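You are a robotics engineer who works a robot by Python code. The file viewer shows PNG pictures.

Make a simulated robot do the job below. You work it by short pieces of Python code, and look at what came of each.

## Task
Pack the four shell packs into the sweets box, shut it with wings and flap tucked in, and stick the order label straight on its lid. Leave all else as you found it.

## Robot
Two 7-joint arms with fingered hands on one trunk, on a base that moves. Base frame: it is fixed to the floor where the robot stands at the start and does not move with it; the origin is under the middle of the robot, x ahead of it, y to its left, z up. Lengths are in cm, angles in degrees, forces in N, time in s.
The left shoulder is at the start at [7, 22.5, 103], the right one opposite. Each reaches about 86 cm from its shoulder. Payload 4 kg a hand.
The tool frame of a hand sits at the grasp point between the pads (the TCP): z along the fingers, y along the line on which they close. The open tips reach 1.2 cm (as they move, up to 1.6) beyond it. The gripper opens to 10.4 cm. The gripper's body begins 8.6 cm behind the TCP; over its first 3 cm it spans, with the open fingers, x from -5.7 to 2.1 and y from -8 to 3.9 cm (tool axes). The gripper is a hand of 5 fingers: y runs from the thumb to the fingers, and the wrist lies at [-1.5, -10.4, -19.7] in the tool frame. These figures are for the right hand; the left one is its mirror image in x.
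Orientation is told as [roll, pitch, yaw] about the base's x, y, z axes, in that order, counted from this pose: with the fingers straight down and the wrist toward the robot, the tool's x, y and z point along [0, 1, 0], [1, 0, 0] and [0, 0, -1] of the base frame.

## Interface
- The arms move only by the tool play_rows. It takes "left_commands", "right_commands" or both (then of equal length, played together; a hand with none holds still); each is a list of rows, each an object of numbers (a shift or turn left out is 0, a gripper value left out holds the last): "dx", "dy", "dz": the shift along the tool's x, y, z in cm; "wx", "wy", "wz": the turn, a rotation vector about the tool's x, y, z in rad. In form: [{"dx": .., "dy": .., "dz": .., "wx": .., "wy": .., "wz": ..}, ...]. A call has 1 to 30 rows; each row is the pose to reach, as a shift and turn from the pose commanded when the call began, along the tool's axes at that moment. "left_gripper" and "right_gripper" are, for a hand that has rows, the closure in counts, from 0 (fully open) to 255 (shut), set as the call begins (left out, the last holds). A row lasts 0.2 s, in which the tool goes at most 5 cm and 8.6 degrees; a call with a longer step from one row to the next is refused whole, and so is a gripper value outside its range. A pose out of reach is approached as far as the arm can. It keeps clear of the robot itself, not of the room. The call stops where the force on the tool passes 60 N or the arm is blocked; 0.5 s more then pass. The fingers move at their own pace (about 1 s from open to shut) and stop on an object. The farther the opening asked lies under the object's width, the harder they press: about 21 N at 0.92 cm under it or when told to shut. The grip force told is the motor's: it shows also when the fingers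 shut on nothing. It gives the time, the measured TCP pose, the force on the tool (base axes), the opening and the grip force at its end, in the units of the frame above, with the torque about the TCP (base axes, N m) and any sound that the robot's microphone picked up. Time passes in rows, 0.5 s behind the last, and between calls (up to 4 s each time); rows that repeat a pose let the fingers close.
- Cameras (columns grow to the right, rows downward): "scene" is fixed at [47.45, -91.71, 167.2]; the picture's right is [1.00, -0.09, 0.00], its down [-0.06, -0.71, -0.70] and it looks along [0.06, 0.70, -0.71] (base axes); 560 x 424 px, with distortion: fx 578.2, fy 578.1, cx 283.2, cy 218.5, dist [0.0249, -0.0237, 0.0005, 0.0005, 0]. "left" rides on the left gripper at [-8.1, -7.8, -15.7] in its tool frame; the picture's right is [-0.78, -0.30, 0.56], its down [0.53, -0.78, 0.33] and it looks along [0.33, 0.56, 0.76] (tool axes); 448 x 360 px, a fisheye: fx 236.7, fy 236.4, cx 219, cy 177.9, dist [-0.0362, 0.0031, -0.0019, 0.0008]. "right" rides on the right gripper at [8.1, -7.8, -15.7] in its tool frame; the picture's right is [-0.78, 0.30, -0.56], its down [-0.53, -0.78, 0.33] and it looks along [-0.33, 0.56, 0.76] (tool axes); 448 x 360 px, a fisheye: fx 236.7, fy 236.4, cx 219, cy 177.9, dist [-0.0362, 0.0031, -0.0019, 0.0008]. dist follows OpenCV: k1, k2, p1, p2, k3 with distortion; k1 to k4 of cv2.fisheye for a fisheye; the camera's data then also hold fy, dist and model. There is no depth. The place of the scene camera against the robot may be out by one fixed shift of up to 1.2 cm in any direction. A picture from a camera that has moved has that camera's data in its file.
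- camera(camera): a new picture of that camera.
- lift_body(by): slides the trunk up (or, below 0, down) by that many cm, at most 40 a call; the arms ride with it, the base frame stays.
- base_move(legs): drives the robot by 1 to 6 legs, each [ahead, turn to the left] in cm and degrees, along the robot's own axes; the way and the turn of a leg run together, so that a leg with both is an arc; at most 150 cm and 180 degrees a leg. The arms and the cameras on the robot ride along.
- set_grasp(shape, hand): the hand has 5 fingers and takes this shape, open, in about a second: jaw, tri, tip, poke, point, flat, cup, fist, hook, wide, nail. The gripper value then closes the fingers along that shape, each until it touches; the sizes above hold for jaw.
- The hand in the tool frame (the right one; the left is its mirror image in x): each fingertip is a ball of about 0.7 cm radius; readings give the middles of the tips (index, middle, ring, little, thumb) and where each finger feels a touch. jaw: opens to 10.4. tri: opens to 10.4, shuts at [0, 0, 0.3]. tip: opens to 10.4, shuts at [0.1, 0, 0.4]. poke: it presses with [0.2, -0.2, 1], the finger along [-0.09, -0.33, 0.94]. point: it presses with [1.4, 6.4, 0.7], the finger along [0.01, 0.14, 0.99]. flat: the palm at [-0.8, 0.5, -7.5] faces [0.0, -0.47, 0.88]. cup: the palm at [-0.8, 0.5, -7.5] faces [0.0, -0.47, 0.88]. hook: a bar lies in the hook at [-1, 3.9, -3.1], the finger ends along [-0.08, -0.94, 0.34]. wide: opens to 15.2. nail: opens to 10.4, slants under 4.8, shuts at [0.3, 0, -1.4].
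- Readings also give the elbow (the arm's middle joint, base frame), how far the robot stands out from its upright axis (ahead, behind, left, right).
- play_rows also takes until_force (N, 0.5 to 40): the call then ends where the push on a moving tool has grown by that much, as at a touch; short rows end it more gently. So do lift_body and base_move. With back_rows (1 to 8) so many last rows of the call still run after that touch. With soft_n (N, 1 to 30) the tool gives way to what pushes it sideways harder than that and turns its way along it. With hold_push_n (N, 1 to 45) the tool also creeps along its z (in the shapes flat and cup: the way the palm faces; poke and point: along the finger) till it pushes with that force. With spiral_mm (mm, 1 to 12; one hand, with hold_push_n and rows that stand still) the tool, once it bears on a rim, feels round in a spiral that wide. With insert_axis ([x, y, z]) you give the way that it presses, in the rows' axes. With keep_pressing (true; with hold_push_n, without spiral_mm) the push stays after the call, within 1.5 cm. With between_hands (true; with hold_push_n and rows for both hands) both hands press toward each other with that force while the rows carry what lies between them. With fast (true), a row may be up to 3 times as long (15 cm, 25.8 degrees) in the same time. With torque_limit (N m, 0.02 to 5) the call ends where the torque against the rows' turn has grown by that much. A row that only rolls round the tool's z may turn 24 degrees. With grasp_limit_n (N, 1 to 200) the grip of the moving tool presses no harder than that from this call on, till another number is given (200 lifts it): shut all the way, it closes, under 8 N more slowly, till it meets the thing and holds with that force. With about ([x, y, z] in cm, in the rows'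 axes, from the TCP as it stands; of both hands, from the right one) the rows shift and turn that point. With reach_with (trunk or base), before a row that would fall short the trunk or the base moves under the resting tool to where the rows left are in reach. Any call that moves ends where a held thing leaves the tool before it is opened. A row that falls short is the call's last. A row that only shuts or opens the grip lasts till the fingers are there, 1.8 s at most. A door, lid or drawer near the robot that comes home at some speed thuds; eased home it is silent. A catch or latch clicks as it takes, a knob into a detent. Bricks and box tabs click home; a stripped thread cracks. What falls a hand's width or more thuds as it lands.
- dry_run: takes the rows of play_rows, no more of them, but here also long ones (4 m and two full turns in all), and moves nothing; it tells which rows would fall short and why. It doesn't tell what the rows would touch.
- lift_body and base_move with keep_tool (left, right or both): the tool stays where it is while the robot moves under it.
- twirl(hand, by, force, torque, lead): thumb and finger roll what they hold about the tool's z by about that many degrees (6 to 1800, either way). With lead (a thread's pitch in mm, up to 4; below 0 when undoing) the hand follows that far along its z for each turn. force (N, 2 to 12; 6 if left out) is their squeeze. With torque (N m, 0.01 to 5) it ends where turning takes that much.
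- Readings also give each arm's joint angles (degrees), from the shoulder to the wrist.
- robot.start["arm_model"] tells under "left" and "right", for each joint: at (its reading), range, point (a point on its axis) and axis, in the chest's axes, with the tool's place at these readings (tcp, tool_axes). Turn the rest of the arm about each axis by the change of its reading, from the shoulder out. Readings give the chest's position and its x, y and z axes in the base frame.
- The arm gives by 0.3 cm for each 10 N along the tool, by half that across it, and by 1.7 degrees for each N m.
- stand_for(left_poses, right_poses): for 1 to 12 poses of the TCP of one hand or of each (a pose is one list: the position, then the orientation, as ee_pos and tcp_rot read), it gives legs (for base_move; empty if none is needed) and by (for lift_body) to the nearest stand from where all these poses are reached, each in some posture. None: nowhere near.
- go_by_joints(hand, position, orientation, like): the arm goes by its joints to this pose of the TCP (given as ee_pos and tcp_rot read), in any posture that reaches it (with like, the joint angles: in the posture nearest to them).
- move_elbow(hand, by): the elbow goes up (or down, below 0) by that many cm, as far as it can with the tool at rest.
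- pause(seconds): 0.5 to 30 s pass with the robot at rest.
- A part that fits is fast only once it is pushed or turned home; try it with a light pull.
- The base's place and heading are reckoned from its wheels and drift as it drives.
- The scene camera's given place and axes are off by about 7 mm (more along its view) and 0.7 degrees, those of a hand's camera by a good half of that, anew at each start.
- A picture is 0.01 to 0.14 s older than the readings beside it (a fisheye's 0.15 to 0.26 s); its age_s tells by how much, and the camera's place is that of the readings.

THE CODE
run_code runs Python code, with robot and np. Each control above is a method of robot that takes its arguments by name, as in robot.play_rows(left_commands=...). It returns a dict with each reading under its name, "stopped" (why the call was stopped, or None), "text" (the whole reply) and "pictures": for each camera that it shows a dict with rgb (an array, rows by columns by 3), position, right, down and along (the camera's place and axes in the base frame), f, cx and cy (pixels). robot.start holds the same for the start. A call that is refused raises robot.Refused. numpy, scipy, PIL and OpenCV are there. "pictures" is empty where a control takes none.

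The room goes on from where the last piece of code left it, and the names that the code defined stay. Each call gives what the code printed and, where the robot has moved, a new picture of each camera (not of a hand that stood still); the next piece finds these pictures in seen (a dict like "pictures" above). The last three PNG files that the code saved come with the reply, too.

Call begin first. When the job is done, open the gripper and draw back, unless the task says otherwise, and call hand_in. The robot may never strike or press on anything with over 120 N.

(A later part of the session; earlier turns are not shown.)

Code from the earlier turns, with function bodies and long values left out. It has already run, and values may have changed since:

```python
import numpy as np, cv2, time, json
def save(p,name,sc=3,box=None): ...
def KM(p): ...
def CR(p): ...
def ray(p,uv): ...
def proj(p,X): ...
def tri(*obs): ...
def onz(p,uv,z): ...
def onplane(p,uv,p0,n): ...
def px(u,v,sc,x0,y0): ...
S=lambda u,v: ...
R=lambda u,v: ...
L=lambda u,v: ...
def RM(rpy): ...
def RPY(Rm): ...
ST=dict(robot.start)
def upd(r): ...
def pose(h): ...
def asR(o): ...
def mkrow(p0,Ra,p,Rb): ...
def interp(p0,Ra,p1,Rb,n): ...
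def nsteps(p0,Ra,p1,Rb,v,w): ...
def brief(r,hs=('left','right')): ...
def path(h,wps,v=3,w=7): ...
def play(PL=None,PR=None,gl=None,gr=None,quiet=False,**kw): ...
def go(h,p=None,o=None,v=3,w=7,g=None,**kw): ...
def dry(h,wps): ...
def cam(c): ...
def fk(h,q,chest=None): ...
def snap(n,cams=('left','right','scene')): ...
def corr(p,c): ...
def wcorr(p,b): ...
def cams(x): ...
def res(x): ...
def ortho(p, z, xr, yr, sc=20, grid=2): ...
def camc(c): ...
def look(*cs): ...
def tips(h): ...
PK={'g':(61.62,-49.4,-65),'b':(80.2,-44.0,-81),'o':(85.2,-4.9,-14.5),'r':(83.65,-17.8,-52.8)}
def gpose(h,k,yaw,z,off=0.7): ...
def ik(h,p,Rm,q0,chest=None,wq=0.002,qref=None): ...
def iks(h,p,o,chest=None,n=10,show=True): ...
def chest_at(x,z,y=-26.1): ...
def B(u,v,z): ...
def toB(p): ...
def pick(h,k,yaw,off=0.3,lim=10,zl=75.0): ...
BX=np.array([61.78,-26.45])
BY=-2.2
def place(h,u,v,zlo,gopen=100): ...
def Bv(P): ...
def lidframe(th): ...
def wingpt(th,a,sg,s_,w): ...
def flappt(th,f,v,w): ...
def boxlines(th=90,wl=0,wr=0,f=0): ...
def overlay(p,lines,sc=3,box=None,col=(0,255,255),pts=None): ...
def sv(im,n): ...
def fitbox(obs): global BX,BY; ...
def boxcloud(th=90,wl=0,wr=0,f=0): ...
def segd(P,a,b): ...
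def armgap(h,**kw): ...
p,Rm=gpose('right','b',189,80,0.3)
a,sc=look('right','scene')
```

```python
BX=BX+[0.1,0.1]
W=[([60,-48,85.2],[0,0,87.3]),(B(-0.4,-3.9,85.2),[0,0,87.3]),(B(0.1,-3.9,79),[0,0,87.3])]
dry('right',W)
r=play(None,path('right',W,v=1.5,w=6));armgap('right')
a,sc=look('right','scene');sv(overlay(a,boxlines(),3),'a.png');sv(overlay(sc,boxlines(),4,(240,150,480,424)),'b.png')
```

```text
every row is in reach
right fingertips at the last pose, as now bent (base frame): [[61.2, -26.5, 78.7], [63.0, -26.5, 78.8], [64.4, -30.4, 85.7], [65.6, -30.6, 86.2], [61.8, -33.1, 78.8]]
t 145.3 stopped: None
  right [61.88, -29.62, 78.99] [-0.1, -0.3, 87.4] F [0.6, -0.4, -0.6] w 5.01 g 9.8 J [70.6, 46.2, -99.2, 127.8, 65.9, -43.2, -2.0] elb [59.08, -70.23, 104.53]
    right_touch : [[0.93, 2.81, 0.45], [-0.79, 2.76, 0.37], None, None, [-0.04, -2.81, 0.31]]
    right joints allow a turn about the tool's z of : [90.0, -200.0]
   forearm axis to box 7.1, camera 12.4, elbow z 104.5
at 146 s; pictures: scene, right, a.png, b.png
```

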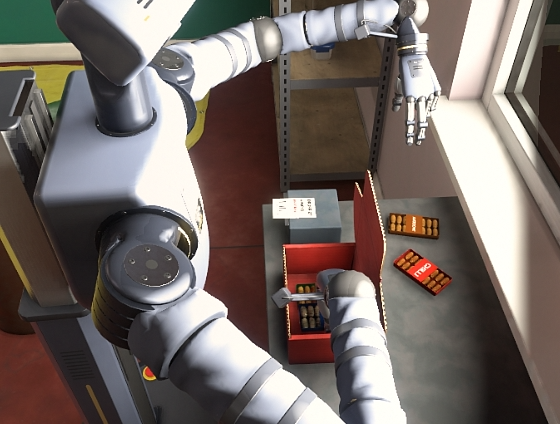

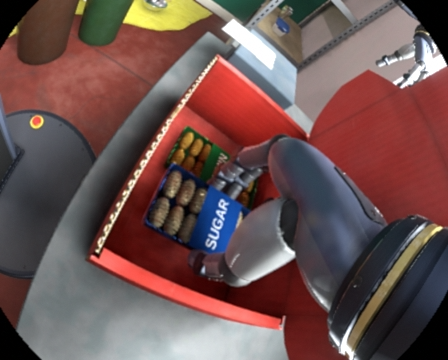

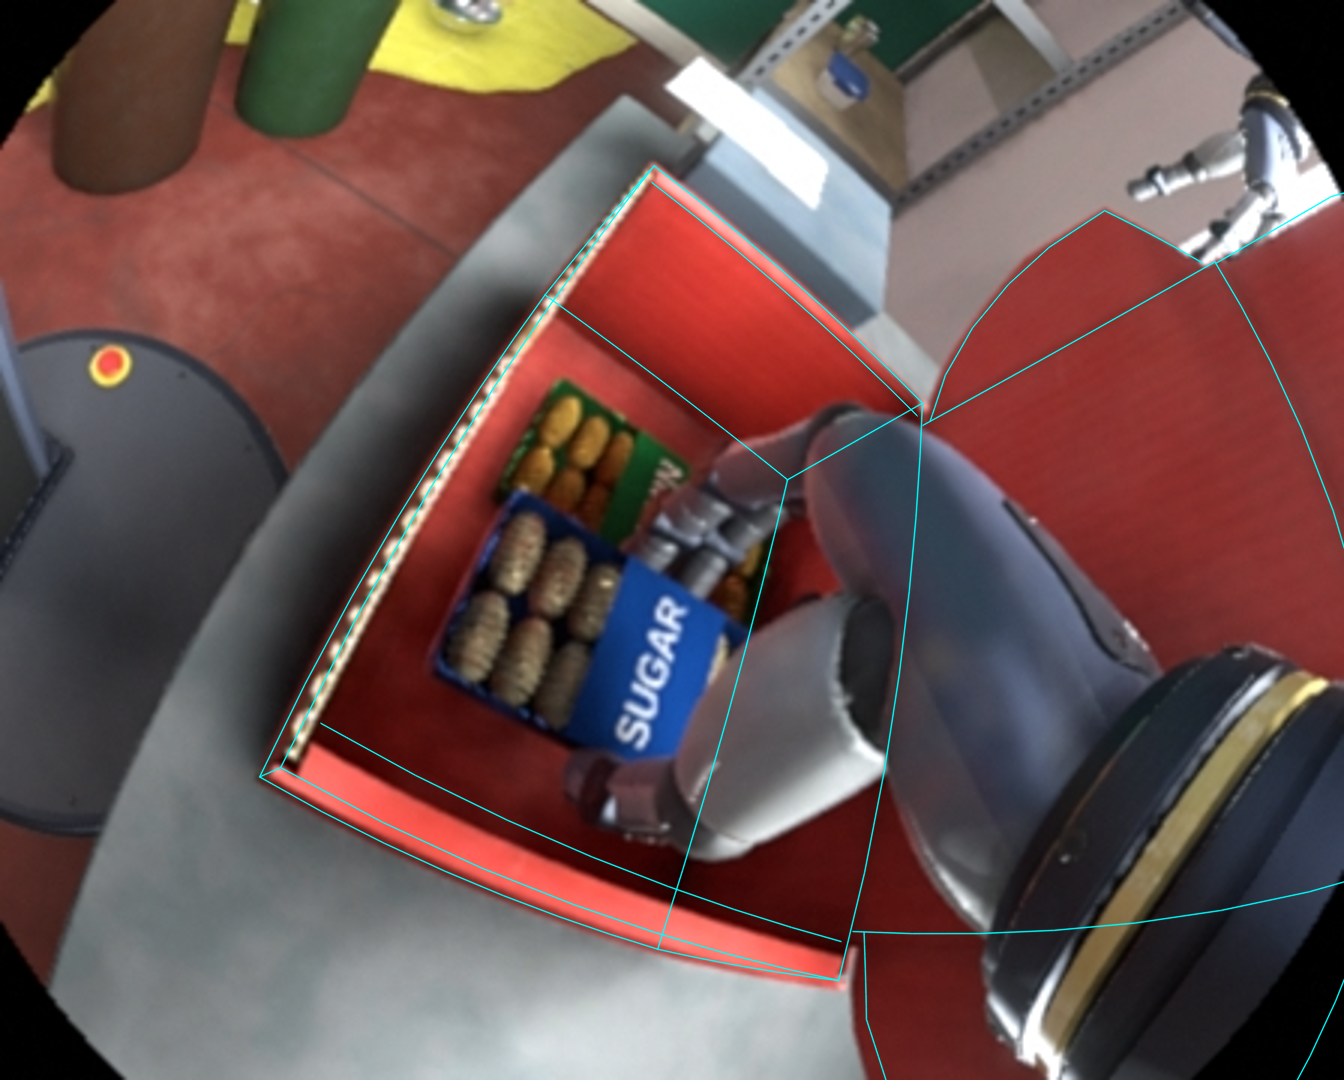

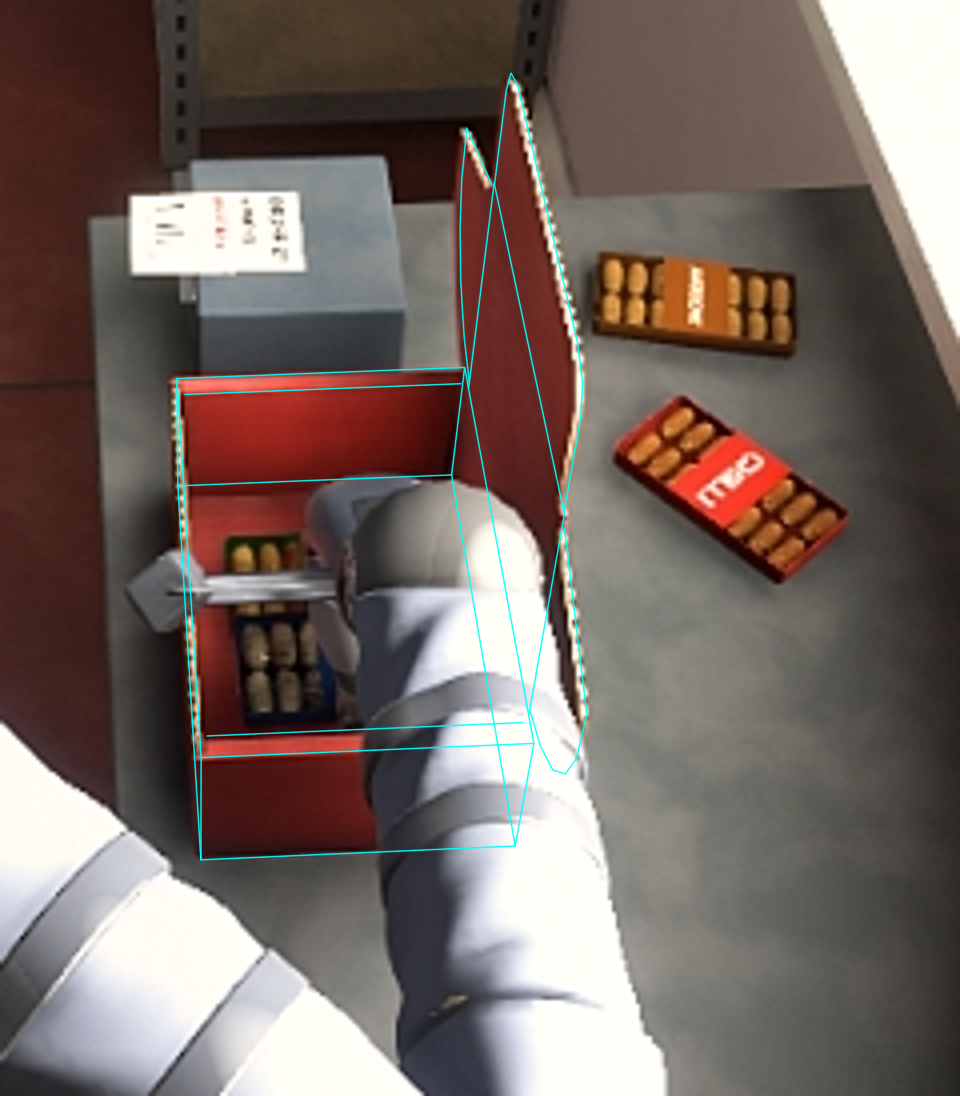

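```python
place('right',0.45,-4.2,75.4,gopen=107)
p,Rm=pose('right')
play(None,path('right',[(p+[-0.5,0.5,3],None),(p+[-1.5,0.5,10],None),([60,-50,92],[0,0,80])],v=2));armgap('right')
a,sc=look('right','scene');sv(overlay(a,boxlines(),3),'a.png');sv(overlay(sc,boxlines(),4,(240,150,480,424)),'b.png')
```

```text
t 149.5 stopped: stopped in row 11 (right hand): the force on the tool changed by as much as was asked; the commanded pose now lies on the row's line, as far along as the tool got
  right [62.29, -29.9, 75.61] [-0.1, 0.0, 86.9] F [0.6, 0.7, 0.5] w 4.98 g 10.0 J [66.6, 45.4, -100.7, 124.1, 62.4, -40.7, -3.3] elb [58.75, -70.33, 102.95]
    right_touch : [[0.93, 2.78, 0.4], [-0.92, 2.81, 0.43], None, None, [0.03, -2.83, 0.25]]
    right joints allow a turn about the tool's z of : [100.0, -200.0]
    stopped in row 11 (right hand) : the force on the tool changed by as much as was asked; the commanded pose now lies on the row's line, as far along as the tool got
t 151.4 stopped: None
  right [62.27, -29.98, 75.74] [-0.1, 0.1, 86.9] F [0.2, -0.1, 1.1] w 6.08 g 0.1 J [66.8, 45.4, -100.6, 124.1, 62.6, -40.9, -3.3] elb [58.92, -69.94, 103.42]
    left_mean force : [0.15, 0.09, 0.04]
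    right_mean force : [-0.07, 0.03, 0.17]
    right joints allow a turn about the tool's z of : [100.0, -200.0]
t 152.8 stopped: None
  right [62.27, -29.93, 78.63] [-0.1, 0.1, 86.9] F [-0.8, -0.1, 0.4] w 6.08 g 0.0 J [69.8, 46.2, -98.7, 127.0, 65.8, -43.7, -2.3] elb [58.7, -70.41, 104.65]
    right joints allow a turn about the tool's z of : [90.0, -200.0]
t 156.7 stopped: None
  right [60.26, -50.05, 92.01] [0.2, -0.5, 80.0] F [0.7, 0.8, 0.3] w 6.08 g 0.2 J [79.8, 92.7, -83.7, 137.3, 111.5, -57.1, -41.9] elb [36.55, -81.3, 113.54]
    right joints allow a turn about the tool's z of : [10.0, -190.0]
   forearm axis to box 27.1, camera 26.5, elbow z 113.5
at 157 s; pictures: scene, right, a.png, b.png
```

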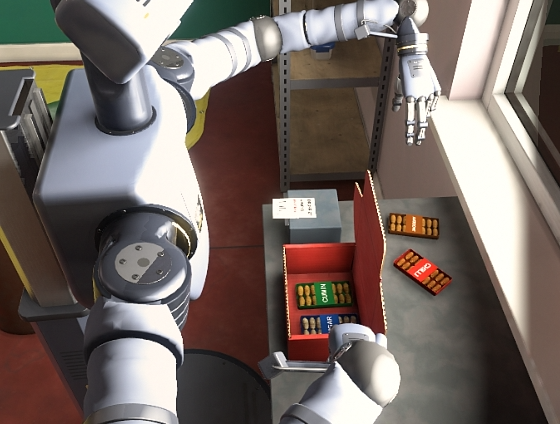

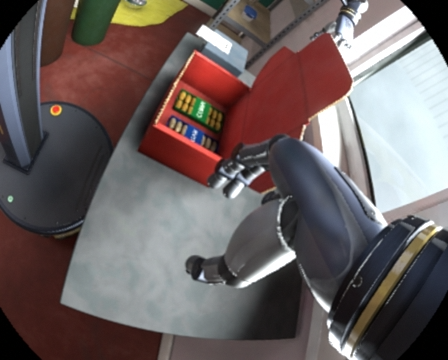

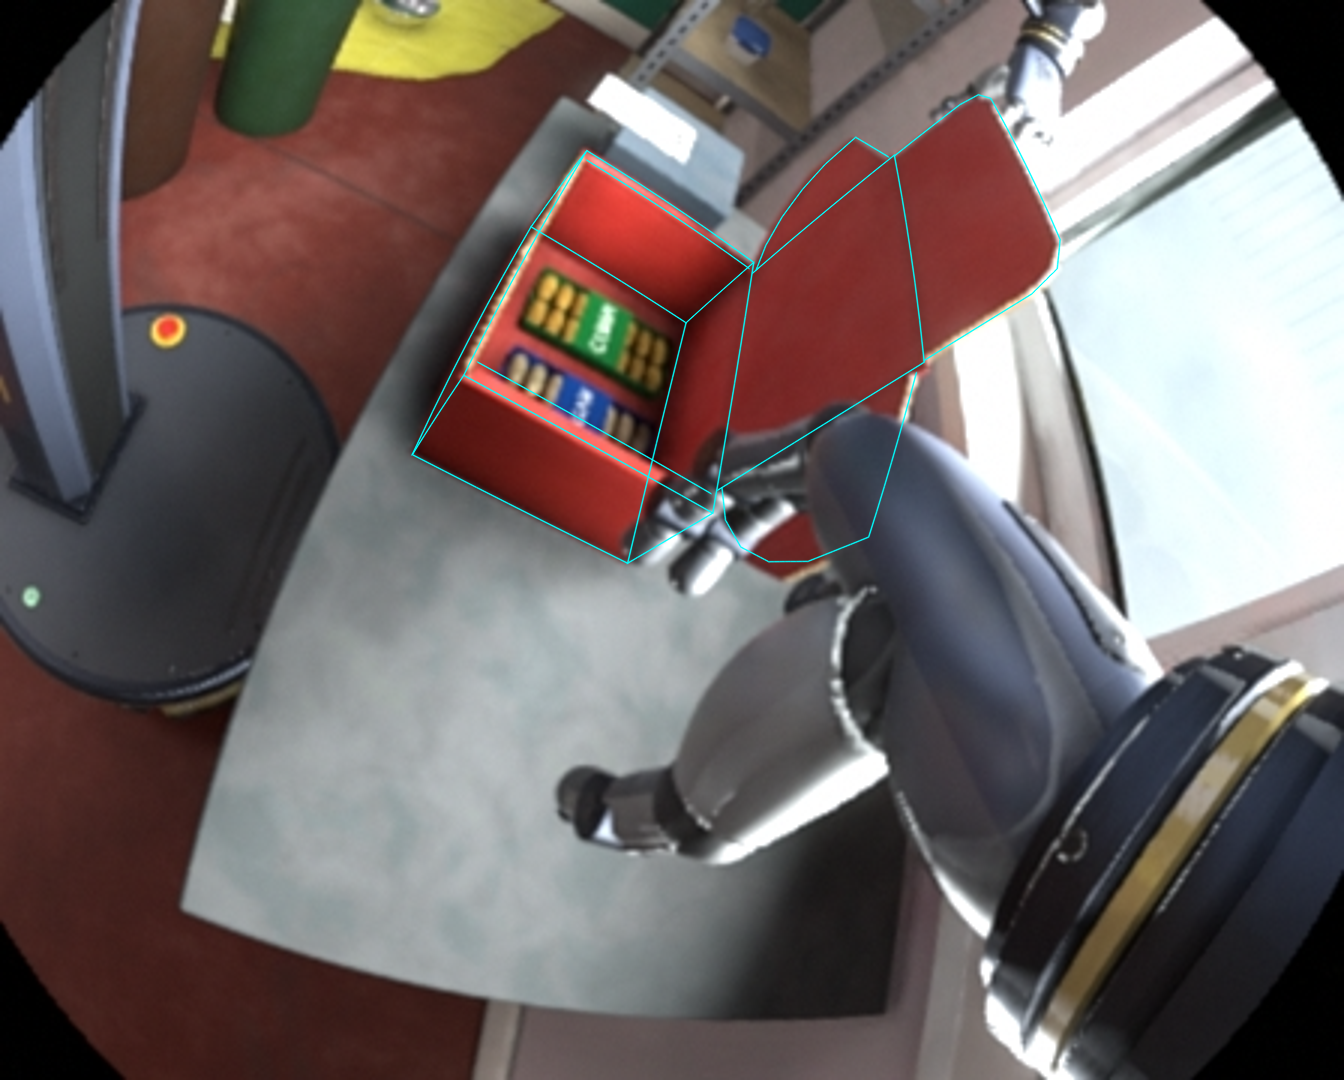

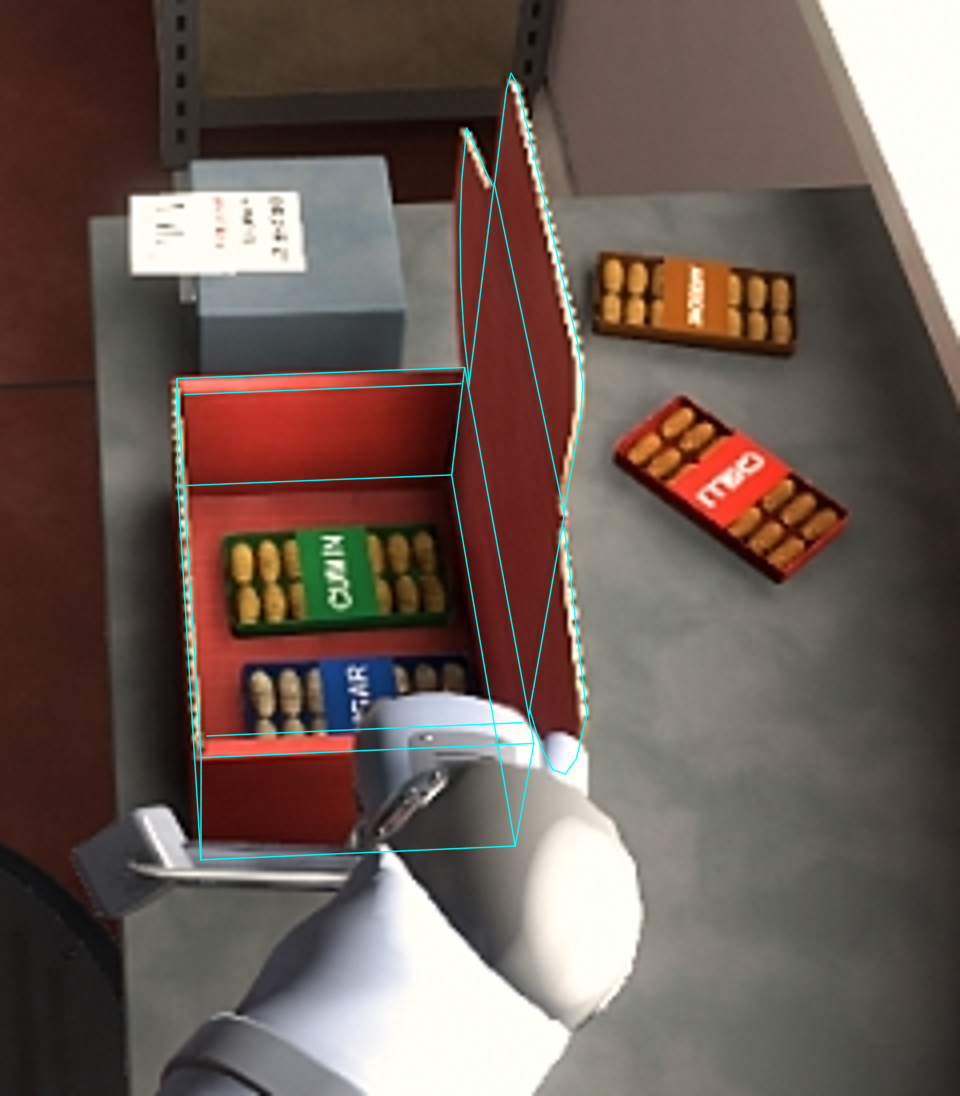

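```python
r=go('right',[64,-56,90],[0,0,85])
r=upd(robot.move_elbow(hand='right',by=-10));brief(r,['right'])
go('left',[85,-2,84],[0,0,-104.5],g=82);armgap('left')
a,=look('left');sv(ortho(a,75.25,(74,94),(-26,2),35),'a.png')
```

```text
t 158.2 stopped: None
  right [64.05, -56.1, 89.9] [0.3, 0.1, 85.2] F [0.3, 0.3, -0.1] w 6.08 g 0.1 J [77.2, 91.1, -84.5, 122.6, 118.5, -63.4, -61.7] elb [37.6, -81.36, 113.3]
    right joints allow a turn about the tool's z of : [60.0, -160.0]
t 160.0 stopped: None
  right [63.98, -55.95, 90.09] [0.1, 0.4, 85.1] F [1.5, -0.4, 0.4] w 6.08 g 0.0 J [77.7, 91.3, -84.2, 123.0, 118.5, -63.8, -61.1] elb [37.85, -81.36, 113.08]
    right hand out of reach, approached as far as the arm can : row 1
t 161.6 stopped: None
  left [84.94, -2.06, 83.78] [-0.3, 0.0, -104.6] F [0.5, 0.1, 0.2] w 6.99 g 0.0 J [63.7, 37.9, -57.6, 64.6, 101.9, -91.3, -83.9] elb [59.15, 15.94, 102.07]
    left joints allow a turn about the tool's z of : [90.0, -230.0]
   forearm axis to box 23.4, camera 20.1, elbow z 102.1
at 162 s; pictures: scene, right, left, a.png
```

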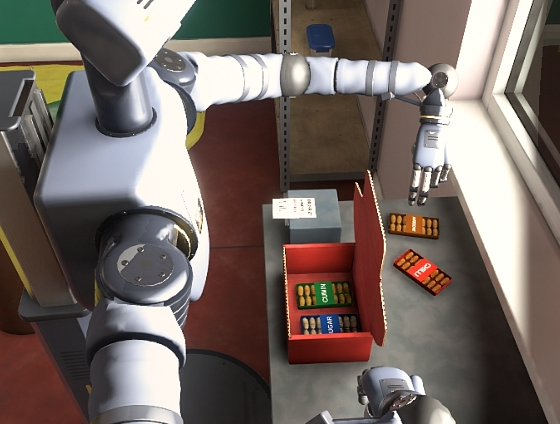

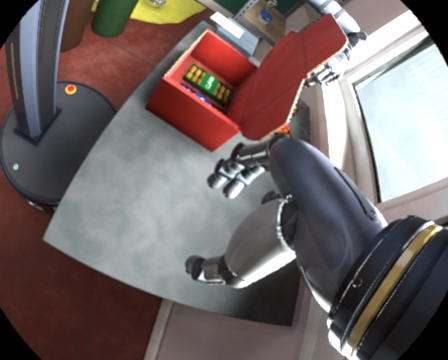

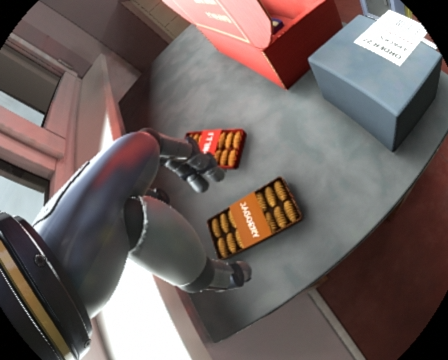

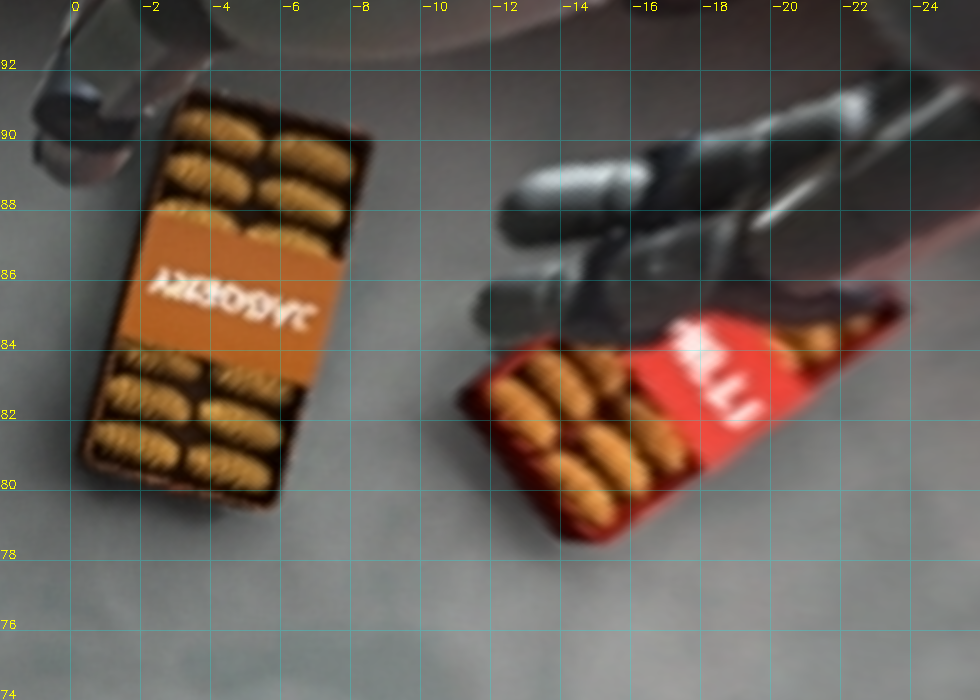

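```python
PK['o']=(85.4,-4.5,-14.8);PK['r']=(83.9,-17.4,-52.8)
p,Rm=gpose('left','o',-104.8,80,0.3);go('left',p,Rm,v=1.5);armgap('left')
pick('left','o',-104.8,zl=75.1);armgap('left')
```

```text
t 163.1 stopped: None
  left [85.27, -4.53, 79.94] [0.1, 0.0, -104.6] F [-0.5, -0.3, -0.4] w 6.99 g 0.0 J [61.4, 35.0, -60.0, 62.9, 100.7, -86.3, -85.3] elb [59.83, 14.49, 100.36]
    left joints allow a turn about the tool's z of : [90.0, -240.0]
   forearm axis to box 20.7, camera 17.3, elbow z 100.4
t 168.0 stopped: stopped in row 13 (left hand): the force on the tool changed by as much as was asked; the commanded pose now lies on the row's line, as far along as the tool got
  left [85.12, -4.23, 75.16] [0.1, 0.0, -104.5] F [0.0, 0.3, 0.4] w 6.98 g 0.0 J [57.8, 32.8, -60.1, 57.9, 99.0, -83.5, -90.5] elb [59.37, 13.54, 98.77]
    left_touch : [None, [1.23, 4.21, 1.24], None, None, None]
    left joints allow a turn about the tool's z of : [80.0, -180.0]
    stopped in row 13 (left hand) : the force on the tool changed by as much as was asked; the commanded pose now lies on the row's line, as far along as the tool got
t 169.6 stopped: None
  left [85.1, -4.5, 75.26] [0.1, -0.1, -105.0] F [0.8, -0.5, 2.5] w 5.05 g 10.4 J [57.9, 32.5, -60.1, 57.6, 99.0, -83.8, -90.8] elb [59.3, 13.16, 98.41]
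    left_mean force : [-0.24, 0.17, 2.51]
    left_touch : [[-1.0, 3.03, 0.63], [0.93, 2.84, 0.39], None, None, [-0.04, -2.91, 0.32]]
    right_mean force : [0.06, 0.1, 0.3]
    left joints allow a turn about the tool's z of : [80.0, -180.0]
[[-0.93, 3.23, 0.41], [1.01, 3.21, 0.45], [2.47, -0.7, -5.88], [3.62, -0.76, -6.45], [-0.08, -3.35, 0.28]]
t 170.7 stopped: None
  left [85.03, -4.44, 76.37] [-0.3, -0.1, -104.6] F [0.6, 0.3, 0.3] w 4.96 g 10.2 J [58.6, 33.1, -59.7, 58.9, 99.1, -84.8, -88.9] elb [59.36, 13.44, 99.27]
    left_touch : [[-0.9, 2.61, 0.39], [0.86, 2.69, 0.4], None, None, [0.04, -2.8, 0.23]]
    left joints allow a turn about the tool's z of : [90.0, -240.0]
[[-0.87, 2.75, 0.39], [0.87, 2.8, 0.38], None, None, [-0.07, -2.84, 0.28]] 4.97 [-0.16, -0.1, -0.56]
[[-0.94, 2.72, 0.39], [0.9, 2.62, 0.37], None, None, [0.14, -2.76, 0.35]] 4.94 [-0.06, 0.02, -0.41]
   forearm axis to box 19.6, camera 17.2, elbow z 99.3
at 177 s; pictures: scene, left
```

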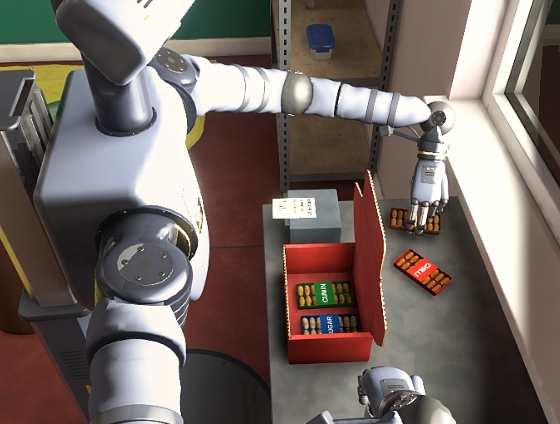

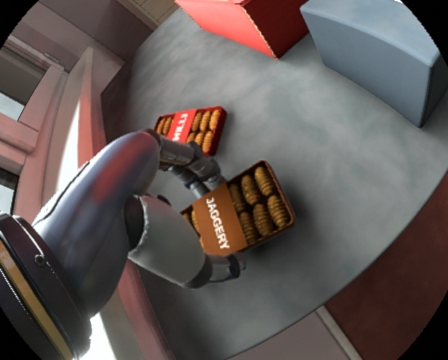

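```python
yw=-90+BY
W=[([82,0,79],[0,0,-100]),([79,1,85.5],[0,0,yw]),([61,0.5,85.5],[0,0,yw])]
W2=[(B(-0.5,-3.3,85.5),[0,0,yw]),(B(0.1,-3.3,80),[0,0,yw])]
dry('left',W+W2)
r=play(path('left',W,v=1.5,w=5));armgap('left')
if not r['stopped']:
    r=play(path('left',W2,v=1.5,w=5));armgap('left')
a,sc=look('left','scene');sv(overlay(a,boxlines(),3),'a.png');sv(overlay(sc,boxlines(),4,(240,150,480,424)),'b.png')
```

```text
every row is in reach
left fingertips at the last pose, as now bent (base frame): [[61.0, -32.2, 79.5], [62.8, -32.3, 79.5], [64.6, -28.8, 86.5], [65.8, -28.8, 87.0], [62.3, -25.7, 79.6]]
t 181.5 stopped: None
  left [60.92, 0.44, 85.31] [0.0, 0.5, -93.0] F [-0.4, -0.7, -0.9] w 4.96 g 9.5 J [37.6, 83.7, -51.0, 126.5, 110.2, -62.2, -62.5] elb [38.32, 28.97, 109.68]
    left_touch : [[-0.88, 2.65, 0.47], [0.97, 2.65, 0.45], None, None, [-0.06, -2.91, 0.36]]
    left joints allow a turn about the tool's z of : [170.0, -50.0]
   forearm axis to box 24.2, camera 25.7, elbow z 109.7
t 186.7 stopped: None
  left [62.34, -29.05, 80.23] [-0.2, -0.1, -92.5] F [0.6, -0.4, -1.2] w 4.94 g 10.0 J [47.9, 28.3, -71.0, 119.7, 64.5, -67.8, -13.4] elb [57.23, 11.01, 93.7]
    left_touch : [[-0.89, 2.69, 0.48], [0.9, 2.69, 0.39], None, None, [-0.03, -2.87, 0.22]]
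    left joints allow a turn about the tool's z of : [190.0, -90.0]
   forearm axis to box 5.7, camera 13.7, elbow z 93.7
at 187 s; pictures: scene, left, a.png, b.png
```

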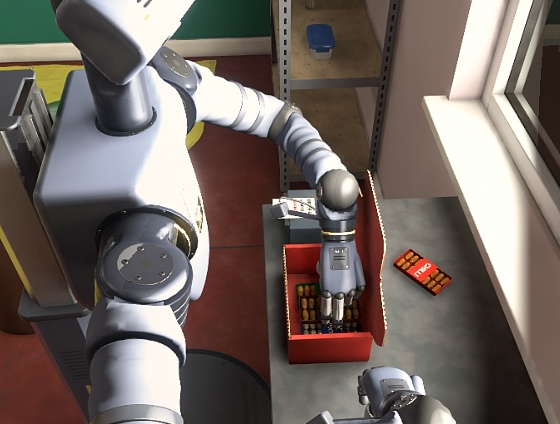

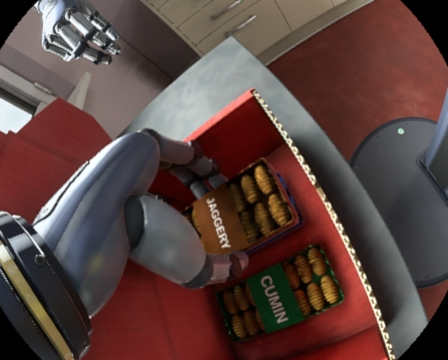

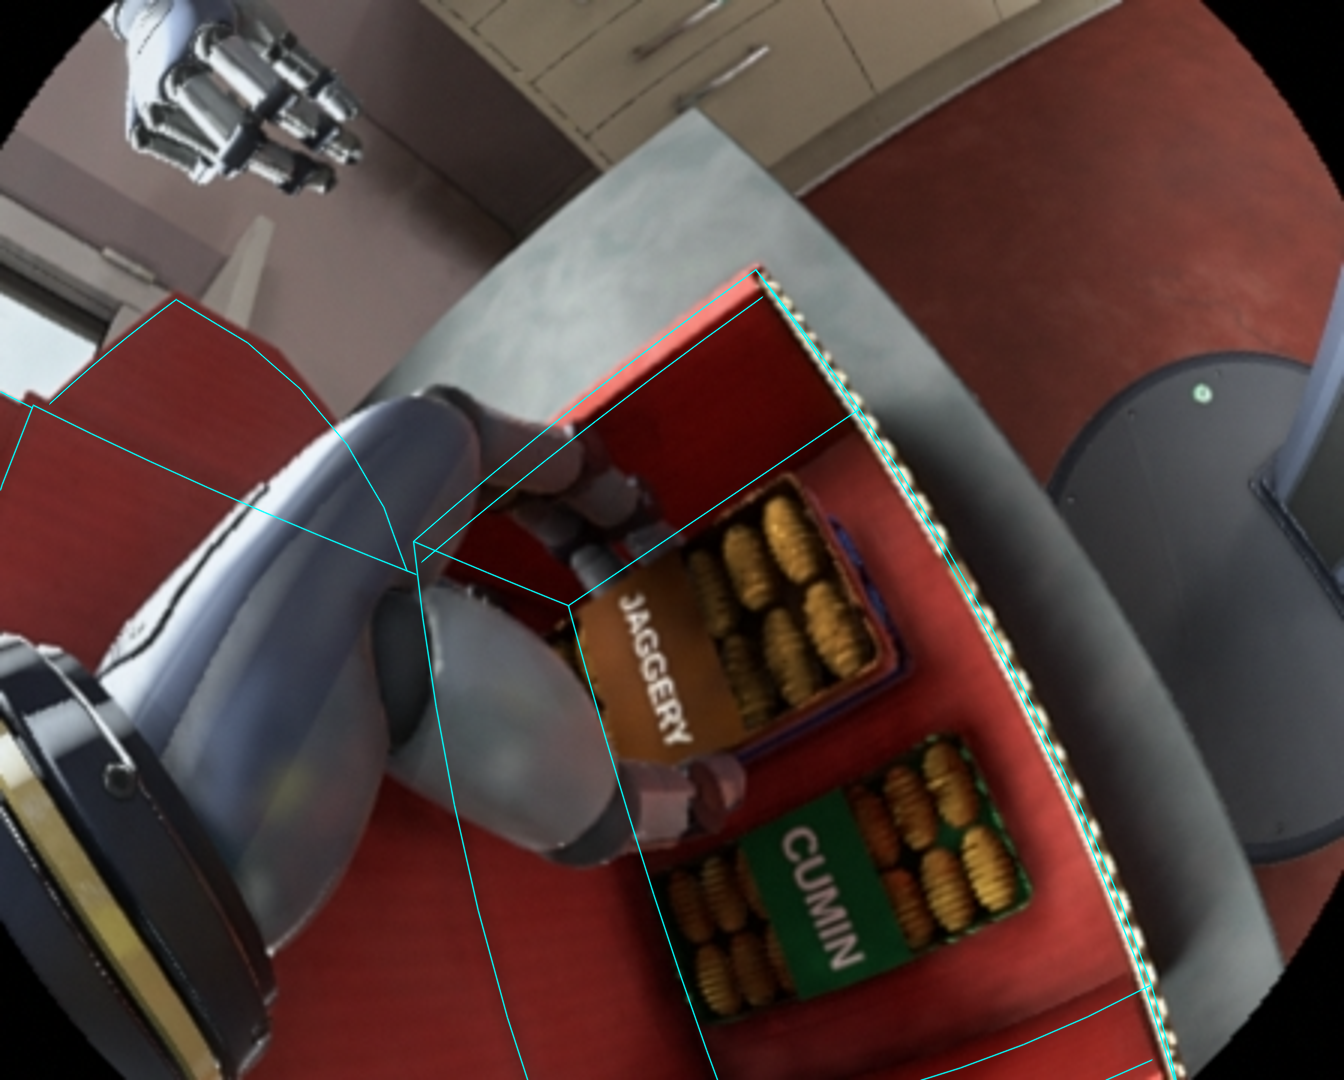

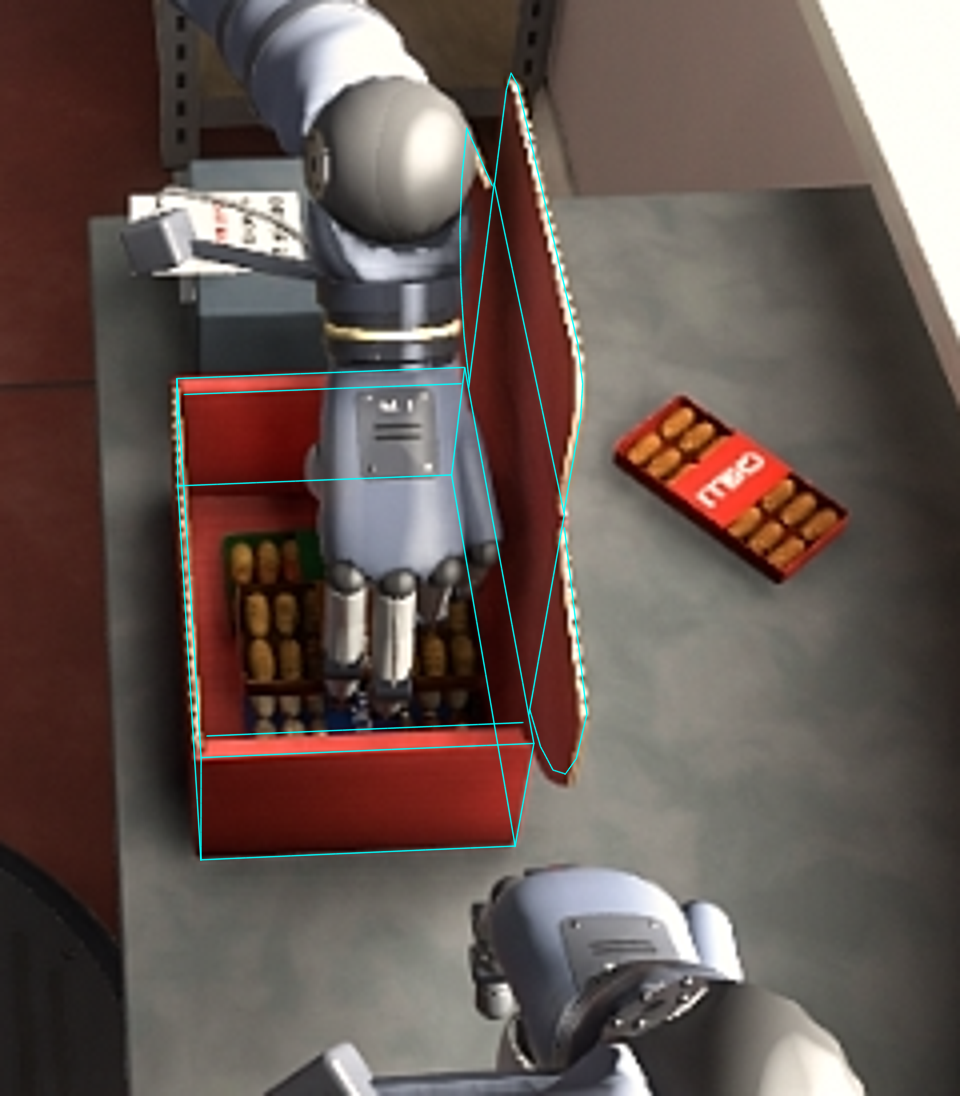

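```python
place('left',0.25,-3.65,76.85,gopen=107)
p,Rm=pose('left')
play(path('left',[(p+[-0.7,0.7,3],None),(p+[-1.5,1,10],None),([61,-8,89],[0,0,-92])],v=2));armgap('left')
a,sc=look('left','scene');sv(overlay(a,boxlines(),3),'a.png');sv(overlay(sc,boxlines(),4,(240,150,480,424)),'b.png')
```

```text
t 191.0 stopped: stopped in row 13 (left hand): the force on the tool changed by as much as was asked; the commanded pose now lies on the row's line, as far along as the tool got
  left [62.24, -29.48, 76.84] [-0.1, -0.1, -92.5] F [-0.3, -0.2, 0.7] w 4.95 g 9.8 J [44.7, 28.0, -73.2, 116.7, 61.3, -64.4, -16.0] elb [55.89, 10.8, 92.11]
    left_touch : [[-0.9, 2.64, 0.38], [0.92, 2.79, 0.46], None, None, [-0.05, -2.91, 0.3]]
    left joints allow a turn about the tool's z of : [190.0, -110.0]
    stopped in row 13 (left hand) : the force on the tool changed by as much as was asked; the commanded pose now lies on the row's line, as far along as the tool got
t 192.5 stopped: None
  left [61.99, -29.39, 76.88] [-0.1, -0.1, -92.5] F [0.1, 1.7, 0.9] w 6.1 g 0.1 J [44.7, 28.1, -73.2, 116.9, 61.2, -64.4, -15.8] elb [55.89, 10.8, 92.11]
    left_mean force : [-0.26, 0.52, -0.39]
    left_touch : [None, [0.87, 6.49, -3.6], None, None, None]
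    right_mean force : [0.08, -0.03, -0.1]
    left joints allow a turn about the tool's z of : [190.0, -110.0]
t 194.0 stopped: None
  left [62.37, -29.6, 80.01] [-0.1, -0.1, -92.5] F [-0.6, 0.8, 0.5] w 6.13 g 0.0 J [47.6, 27.5, -71.3, 119.0, 63.7, -67.6, -13.4] elb [57.03, 10.6, 93.3]
    left joints allow a turn about the tool's z of : [190.0, -90.0]
t 197.8 stopped: None
  left [60.85, -7.89, 88.86] [0.5, -0.4, -92.0] F [0.2, 0.4, 0.3] w 6.09 g 0.1 J [43.2, 69.9, -48.1, 134.0, 99.5, -67.4, -38.8] elb [43.87, 27.33, 105.0]
    left joints allow a turn about the tool's z of : [180.0, -20.0]
   forearm axis to box 20.8, camera 22.6, elbow z 105.0
at 198 s; pictures: scene, left, a.png, b.png
```

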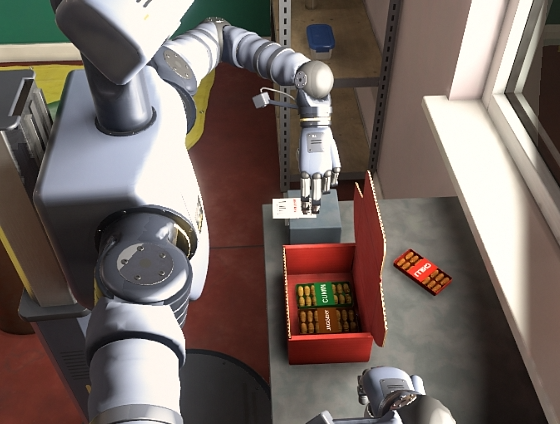

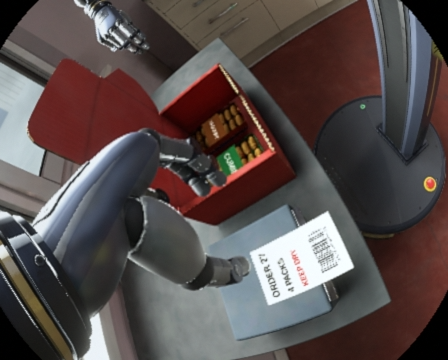

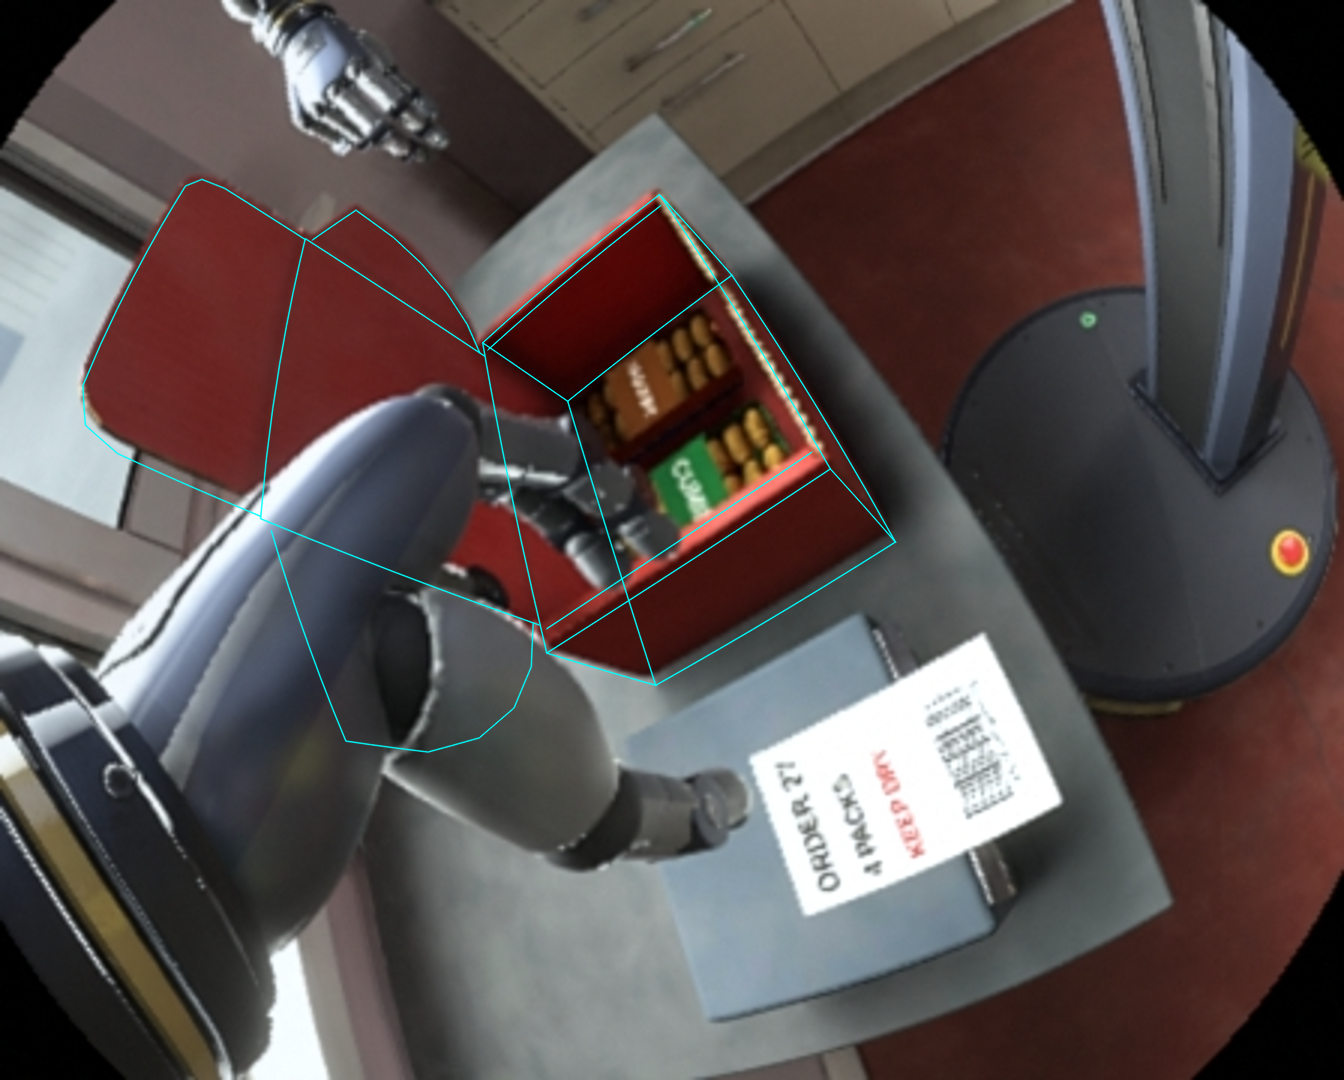

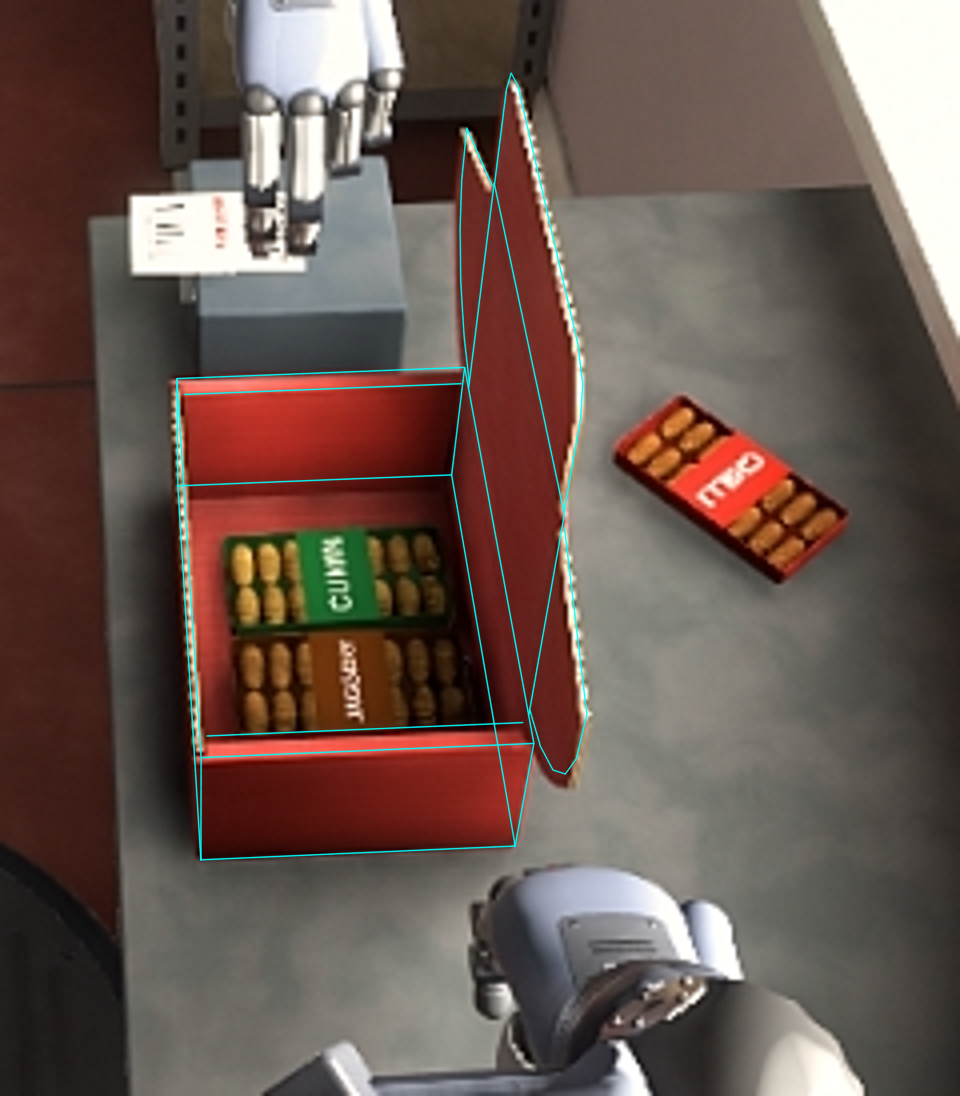

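```python
play(path('left',[([61,1.5,88],[0,0,-92]),([81,1.5,86],[0,0,-100]),([84,-8,83],[0,0,-142.8])],v=2.5,w=6),gl=82);armgap('left')
go('left',[84,-13,82],[0,0,-142.8],v=1.5);armgap('left')
a,=look('left');sv(ortho(a,75.25,(74,94),(-28,-6),40),'a.png')
```

```text
t 203.0 stopped: None
  left [84.04, -8.01, 83.07] [-0.4, 0.2, -143.1] F [1.1, 0.1, 0.2] w 7.11 g 0.0 J [68.1, 21.5, -60.8, 51.7, 94.7, -109.8, -113.2] elb [64.13, 7.31, 102.3]
    left joints allow a turn about the tool's z of : [60.0, -260.0]
   forearm axis to box 16.5, camera 20.5, elbow z 102.3
t 204.1 stopped: None
  left [83.93, -12.96, 81.98] [0.0, -0.1, -142.6] F [0.0, -0.9, 0.2] w 7.11 g 0.1 J [67.6, 16.5, -62.2, 50.4, 94.9, -106.2, -109.9] elb [64.68, 4.65, 101.91]
    left joints allow a turn about the tool's z of : [70.0, -190.0]
   forearm axis to box 13.7, camera 17.5, elbow z 101.9
at 205 s; pictures: scene, left, a.png
```

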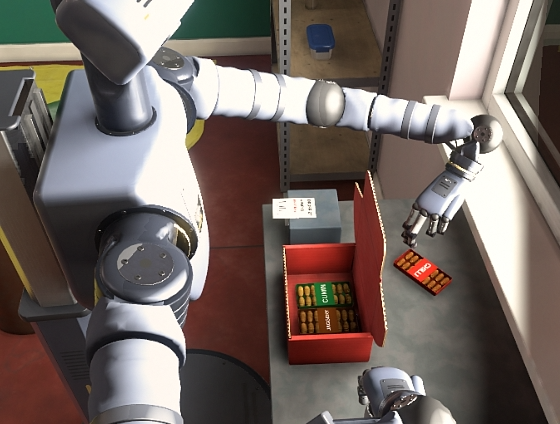

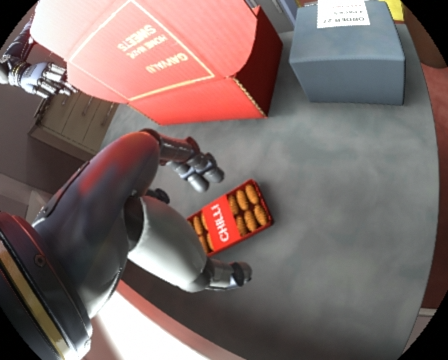

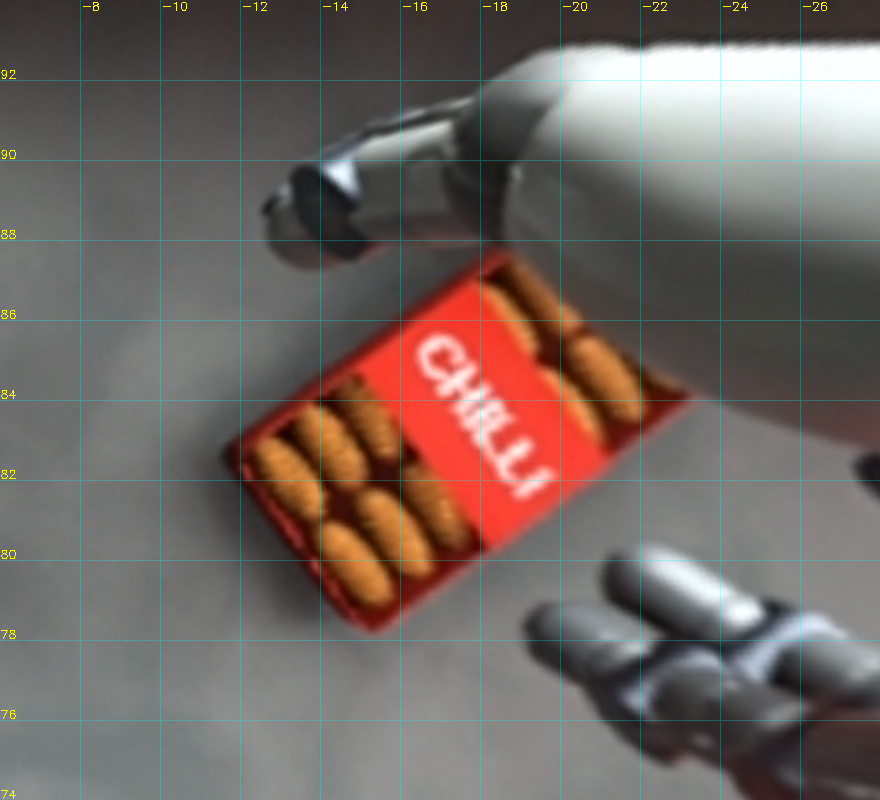

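```python
PK['r']=(83.75,-17.8,-53.3)
p,Rm=gpose('left','r',-143.3,78.5,0.3);go('left',p,Rm,v=1.2);armgap('left')
pick('left','r',-143.3,zl=75.1);armgap('left')
```

```text
t 206.0 stopped: None
  left [83.75, -17.83, 78.54] [0.0, -0.2, -143.0] F [0.4, 0.1, 0.5] w 7.11 g 0.0 J [65.7, 9.8, -63.4, 45.0, 92.2, -102.2, -110.9] elb [65.42, 0.83, 100.63]
    left joints allow a turn about the tool's z of : [60.0, -260.0]
   forearm axis to box 9.8, camera 15.4, elbow z 100.6
t 210.1 stopped: stopped in row 12 (left hand): the force on the tool changed by as much as was asked; the commanded pose now lies on the row's line, as far along as the tool got
  left [83.65, -17.61, 75.33] [0.0, 0.0, -143.5] F [-0.4, 0.3, 1.5] w 7.11 g 0.0 J [64.0, 7.7, -64.0, 39.6, 90.4, -100.1, -115.8] elb [64.67, -0.66, 99.68]
    left_touch : [None, [1.34, 4.24, 1.15], None, None, None]
    left joints allow a turn about the tool's z of : [60.0, -210.0]
    stopped in row 12 (left hand) : the force on the tool changed by as much as was asked; the commanded pose now lies on the row's line, as far along as the tool got
t 211.7 stopped: None
  left [83.49, -17.71, 75.22] [0.2, -0.1, -143.4] F [-2.5, -1.1, 5.6] w 5.5 g 0.0 J [63.6, 8.3, -63.8, 41.0, 90.4, -99.9, -115.0] elb [64.81, 0.23, 99.46]
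    left_mean force : [-1.0, -0.86, 5.34]
    left_touch : [[-1.28, 3.37, 1.09], None, None, None, [-0.27, -3.87, 0.92]]
    right_mean force : [-0.23, 0.11, -0.06]
    left joints allow a turn about the tool's z of : [60.0, -210.0]
[[-0.87, 3.11, 0.45], [0.88, 3.3, 0.33], [2.51, -0.71, -5.47], [3.73, -0.89, -6.19], [-0.01, -3.74, 0.26]]
t 212.8 stopped: None
  left [83.64, -17.45, 76.23] [-0.3, 0.5, -143.2] F [0.5, 0.1, -0.5] w 4.93 g 10.1 J [64.2, 9.1, -63.6, 42.7, 90.2, -100.9, -113.4] elb [64.78, 0.4, 99.74]
    left_touch : [[-0.9, 2.56, 0.37], [0.82, 2.57, 0.45], None, None, [0.01, -2.99, 0.3]]
    left joints allow a turn about the tool's z of : [60.0, -200.0]
[[-0.95, 2.54, 0.42], [0.85, 2.6, 0.42], None, None, [-0.1, -2.98, 0.29]] 4.92 [0.11, -0.12, -0.45]
[[-0.94, 2.58, 0.43], [0.8, 2.61, 0.41], None, None, [-0.07, -2.99, 0.33]] 4.92 [0.01, 0.13, -0.51]
   forearm axis to box 8.6, camera 15.2, elbow z 99.7
at 219 s; pictures: scene, left
```

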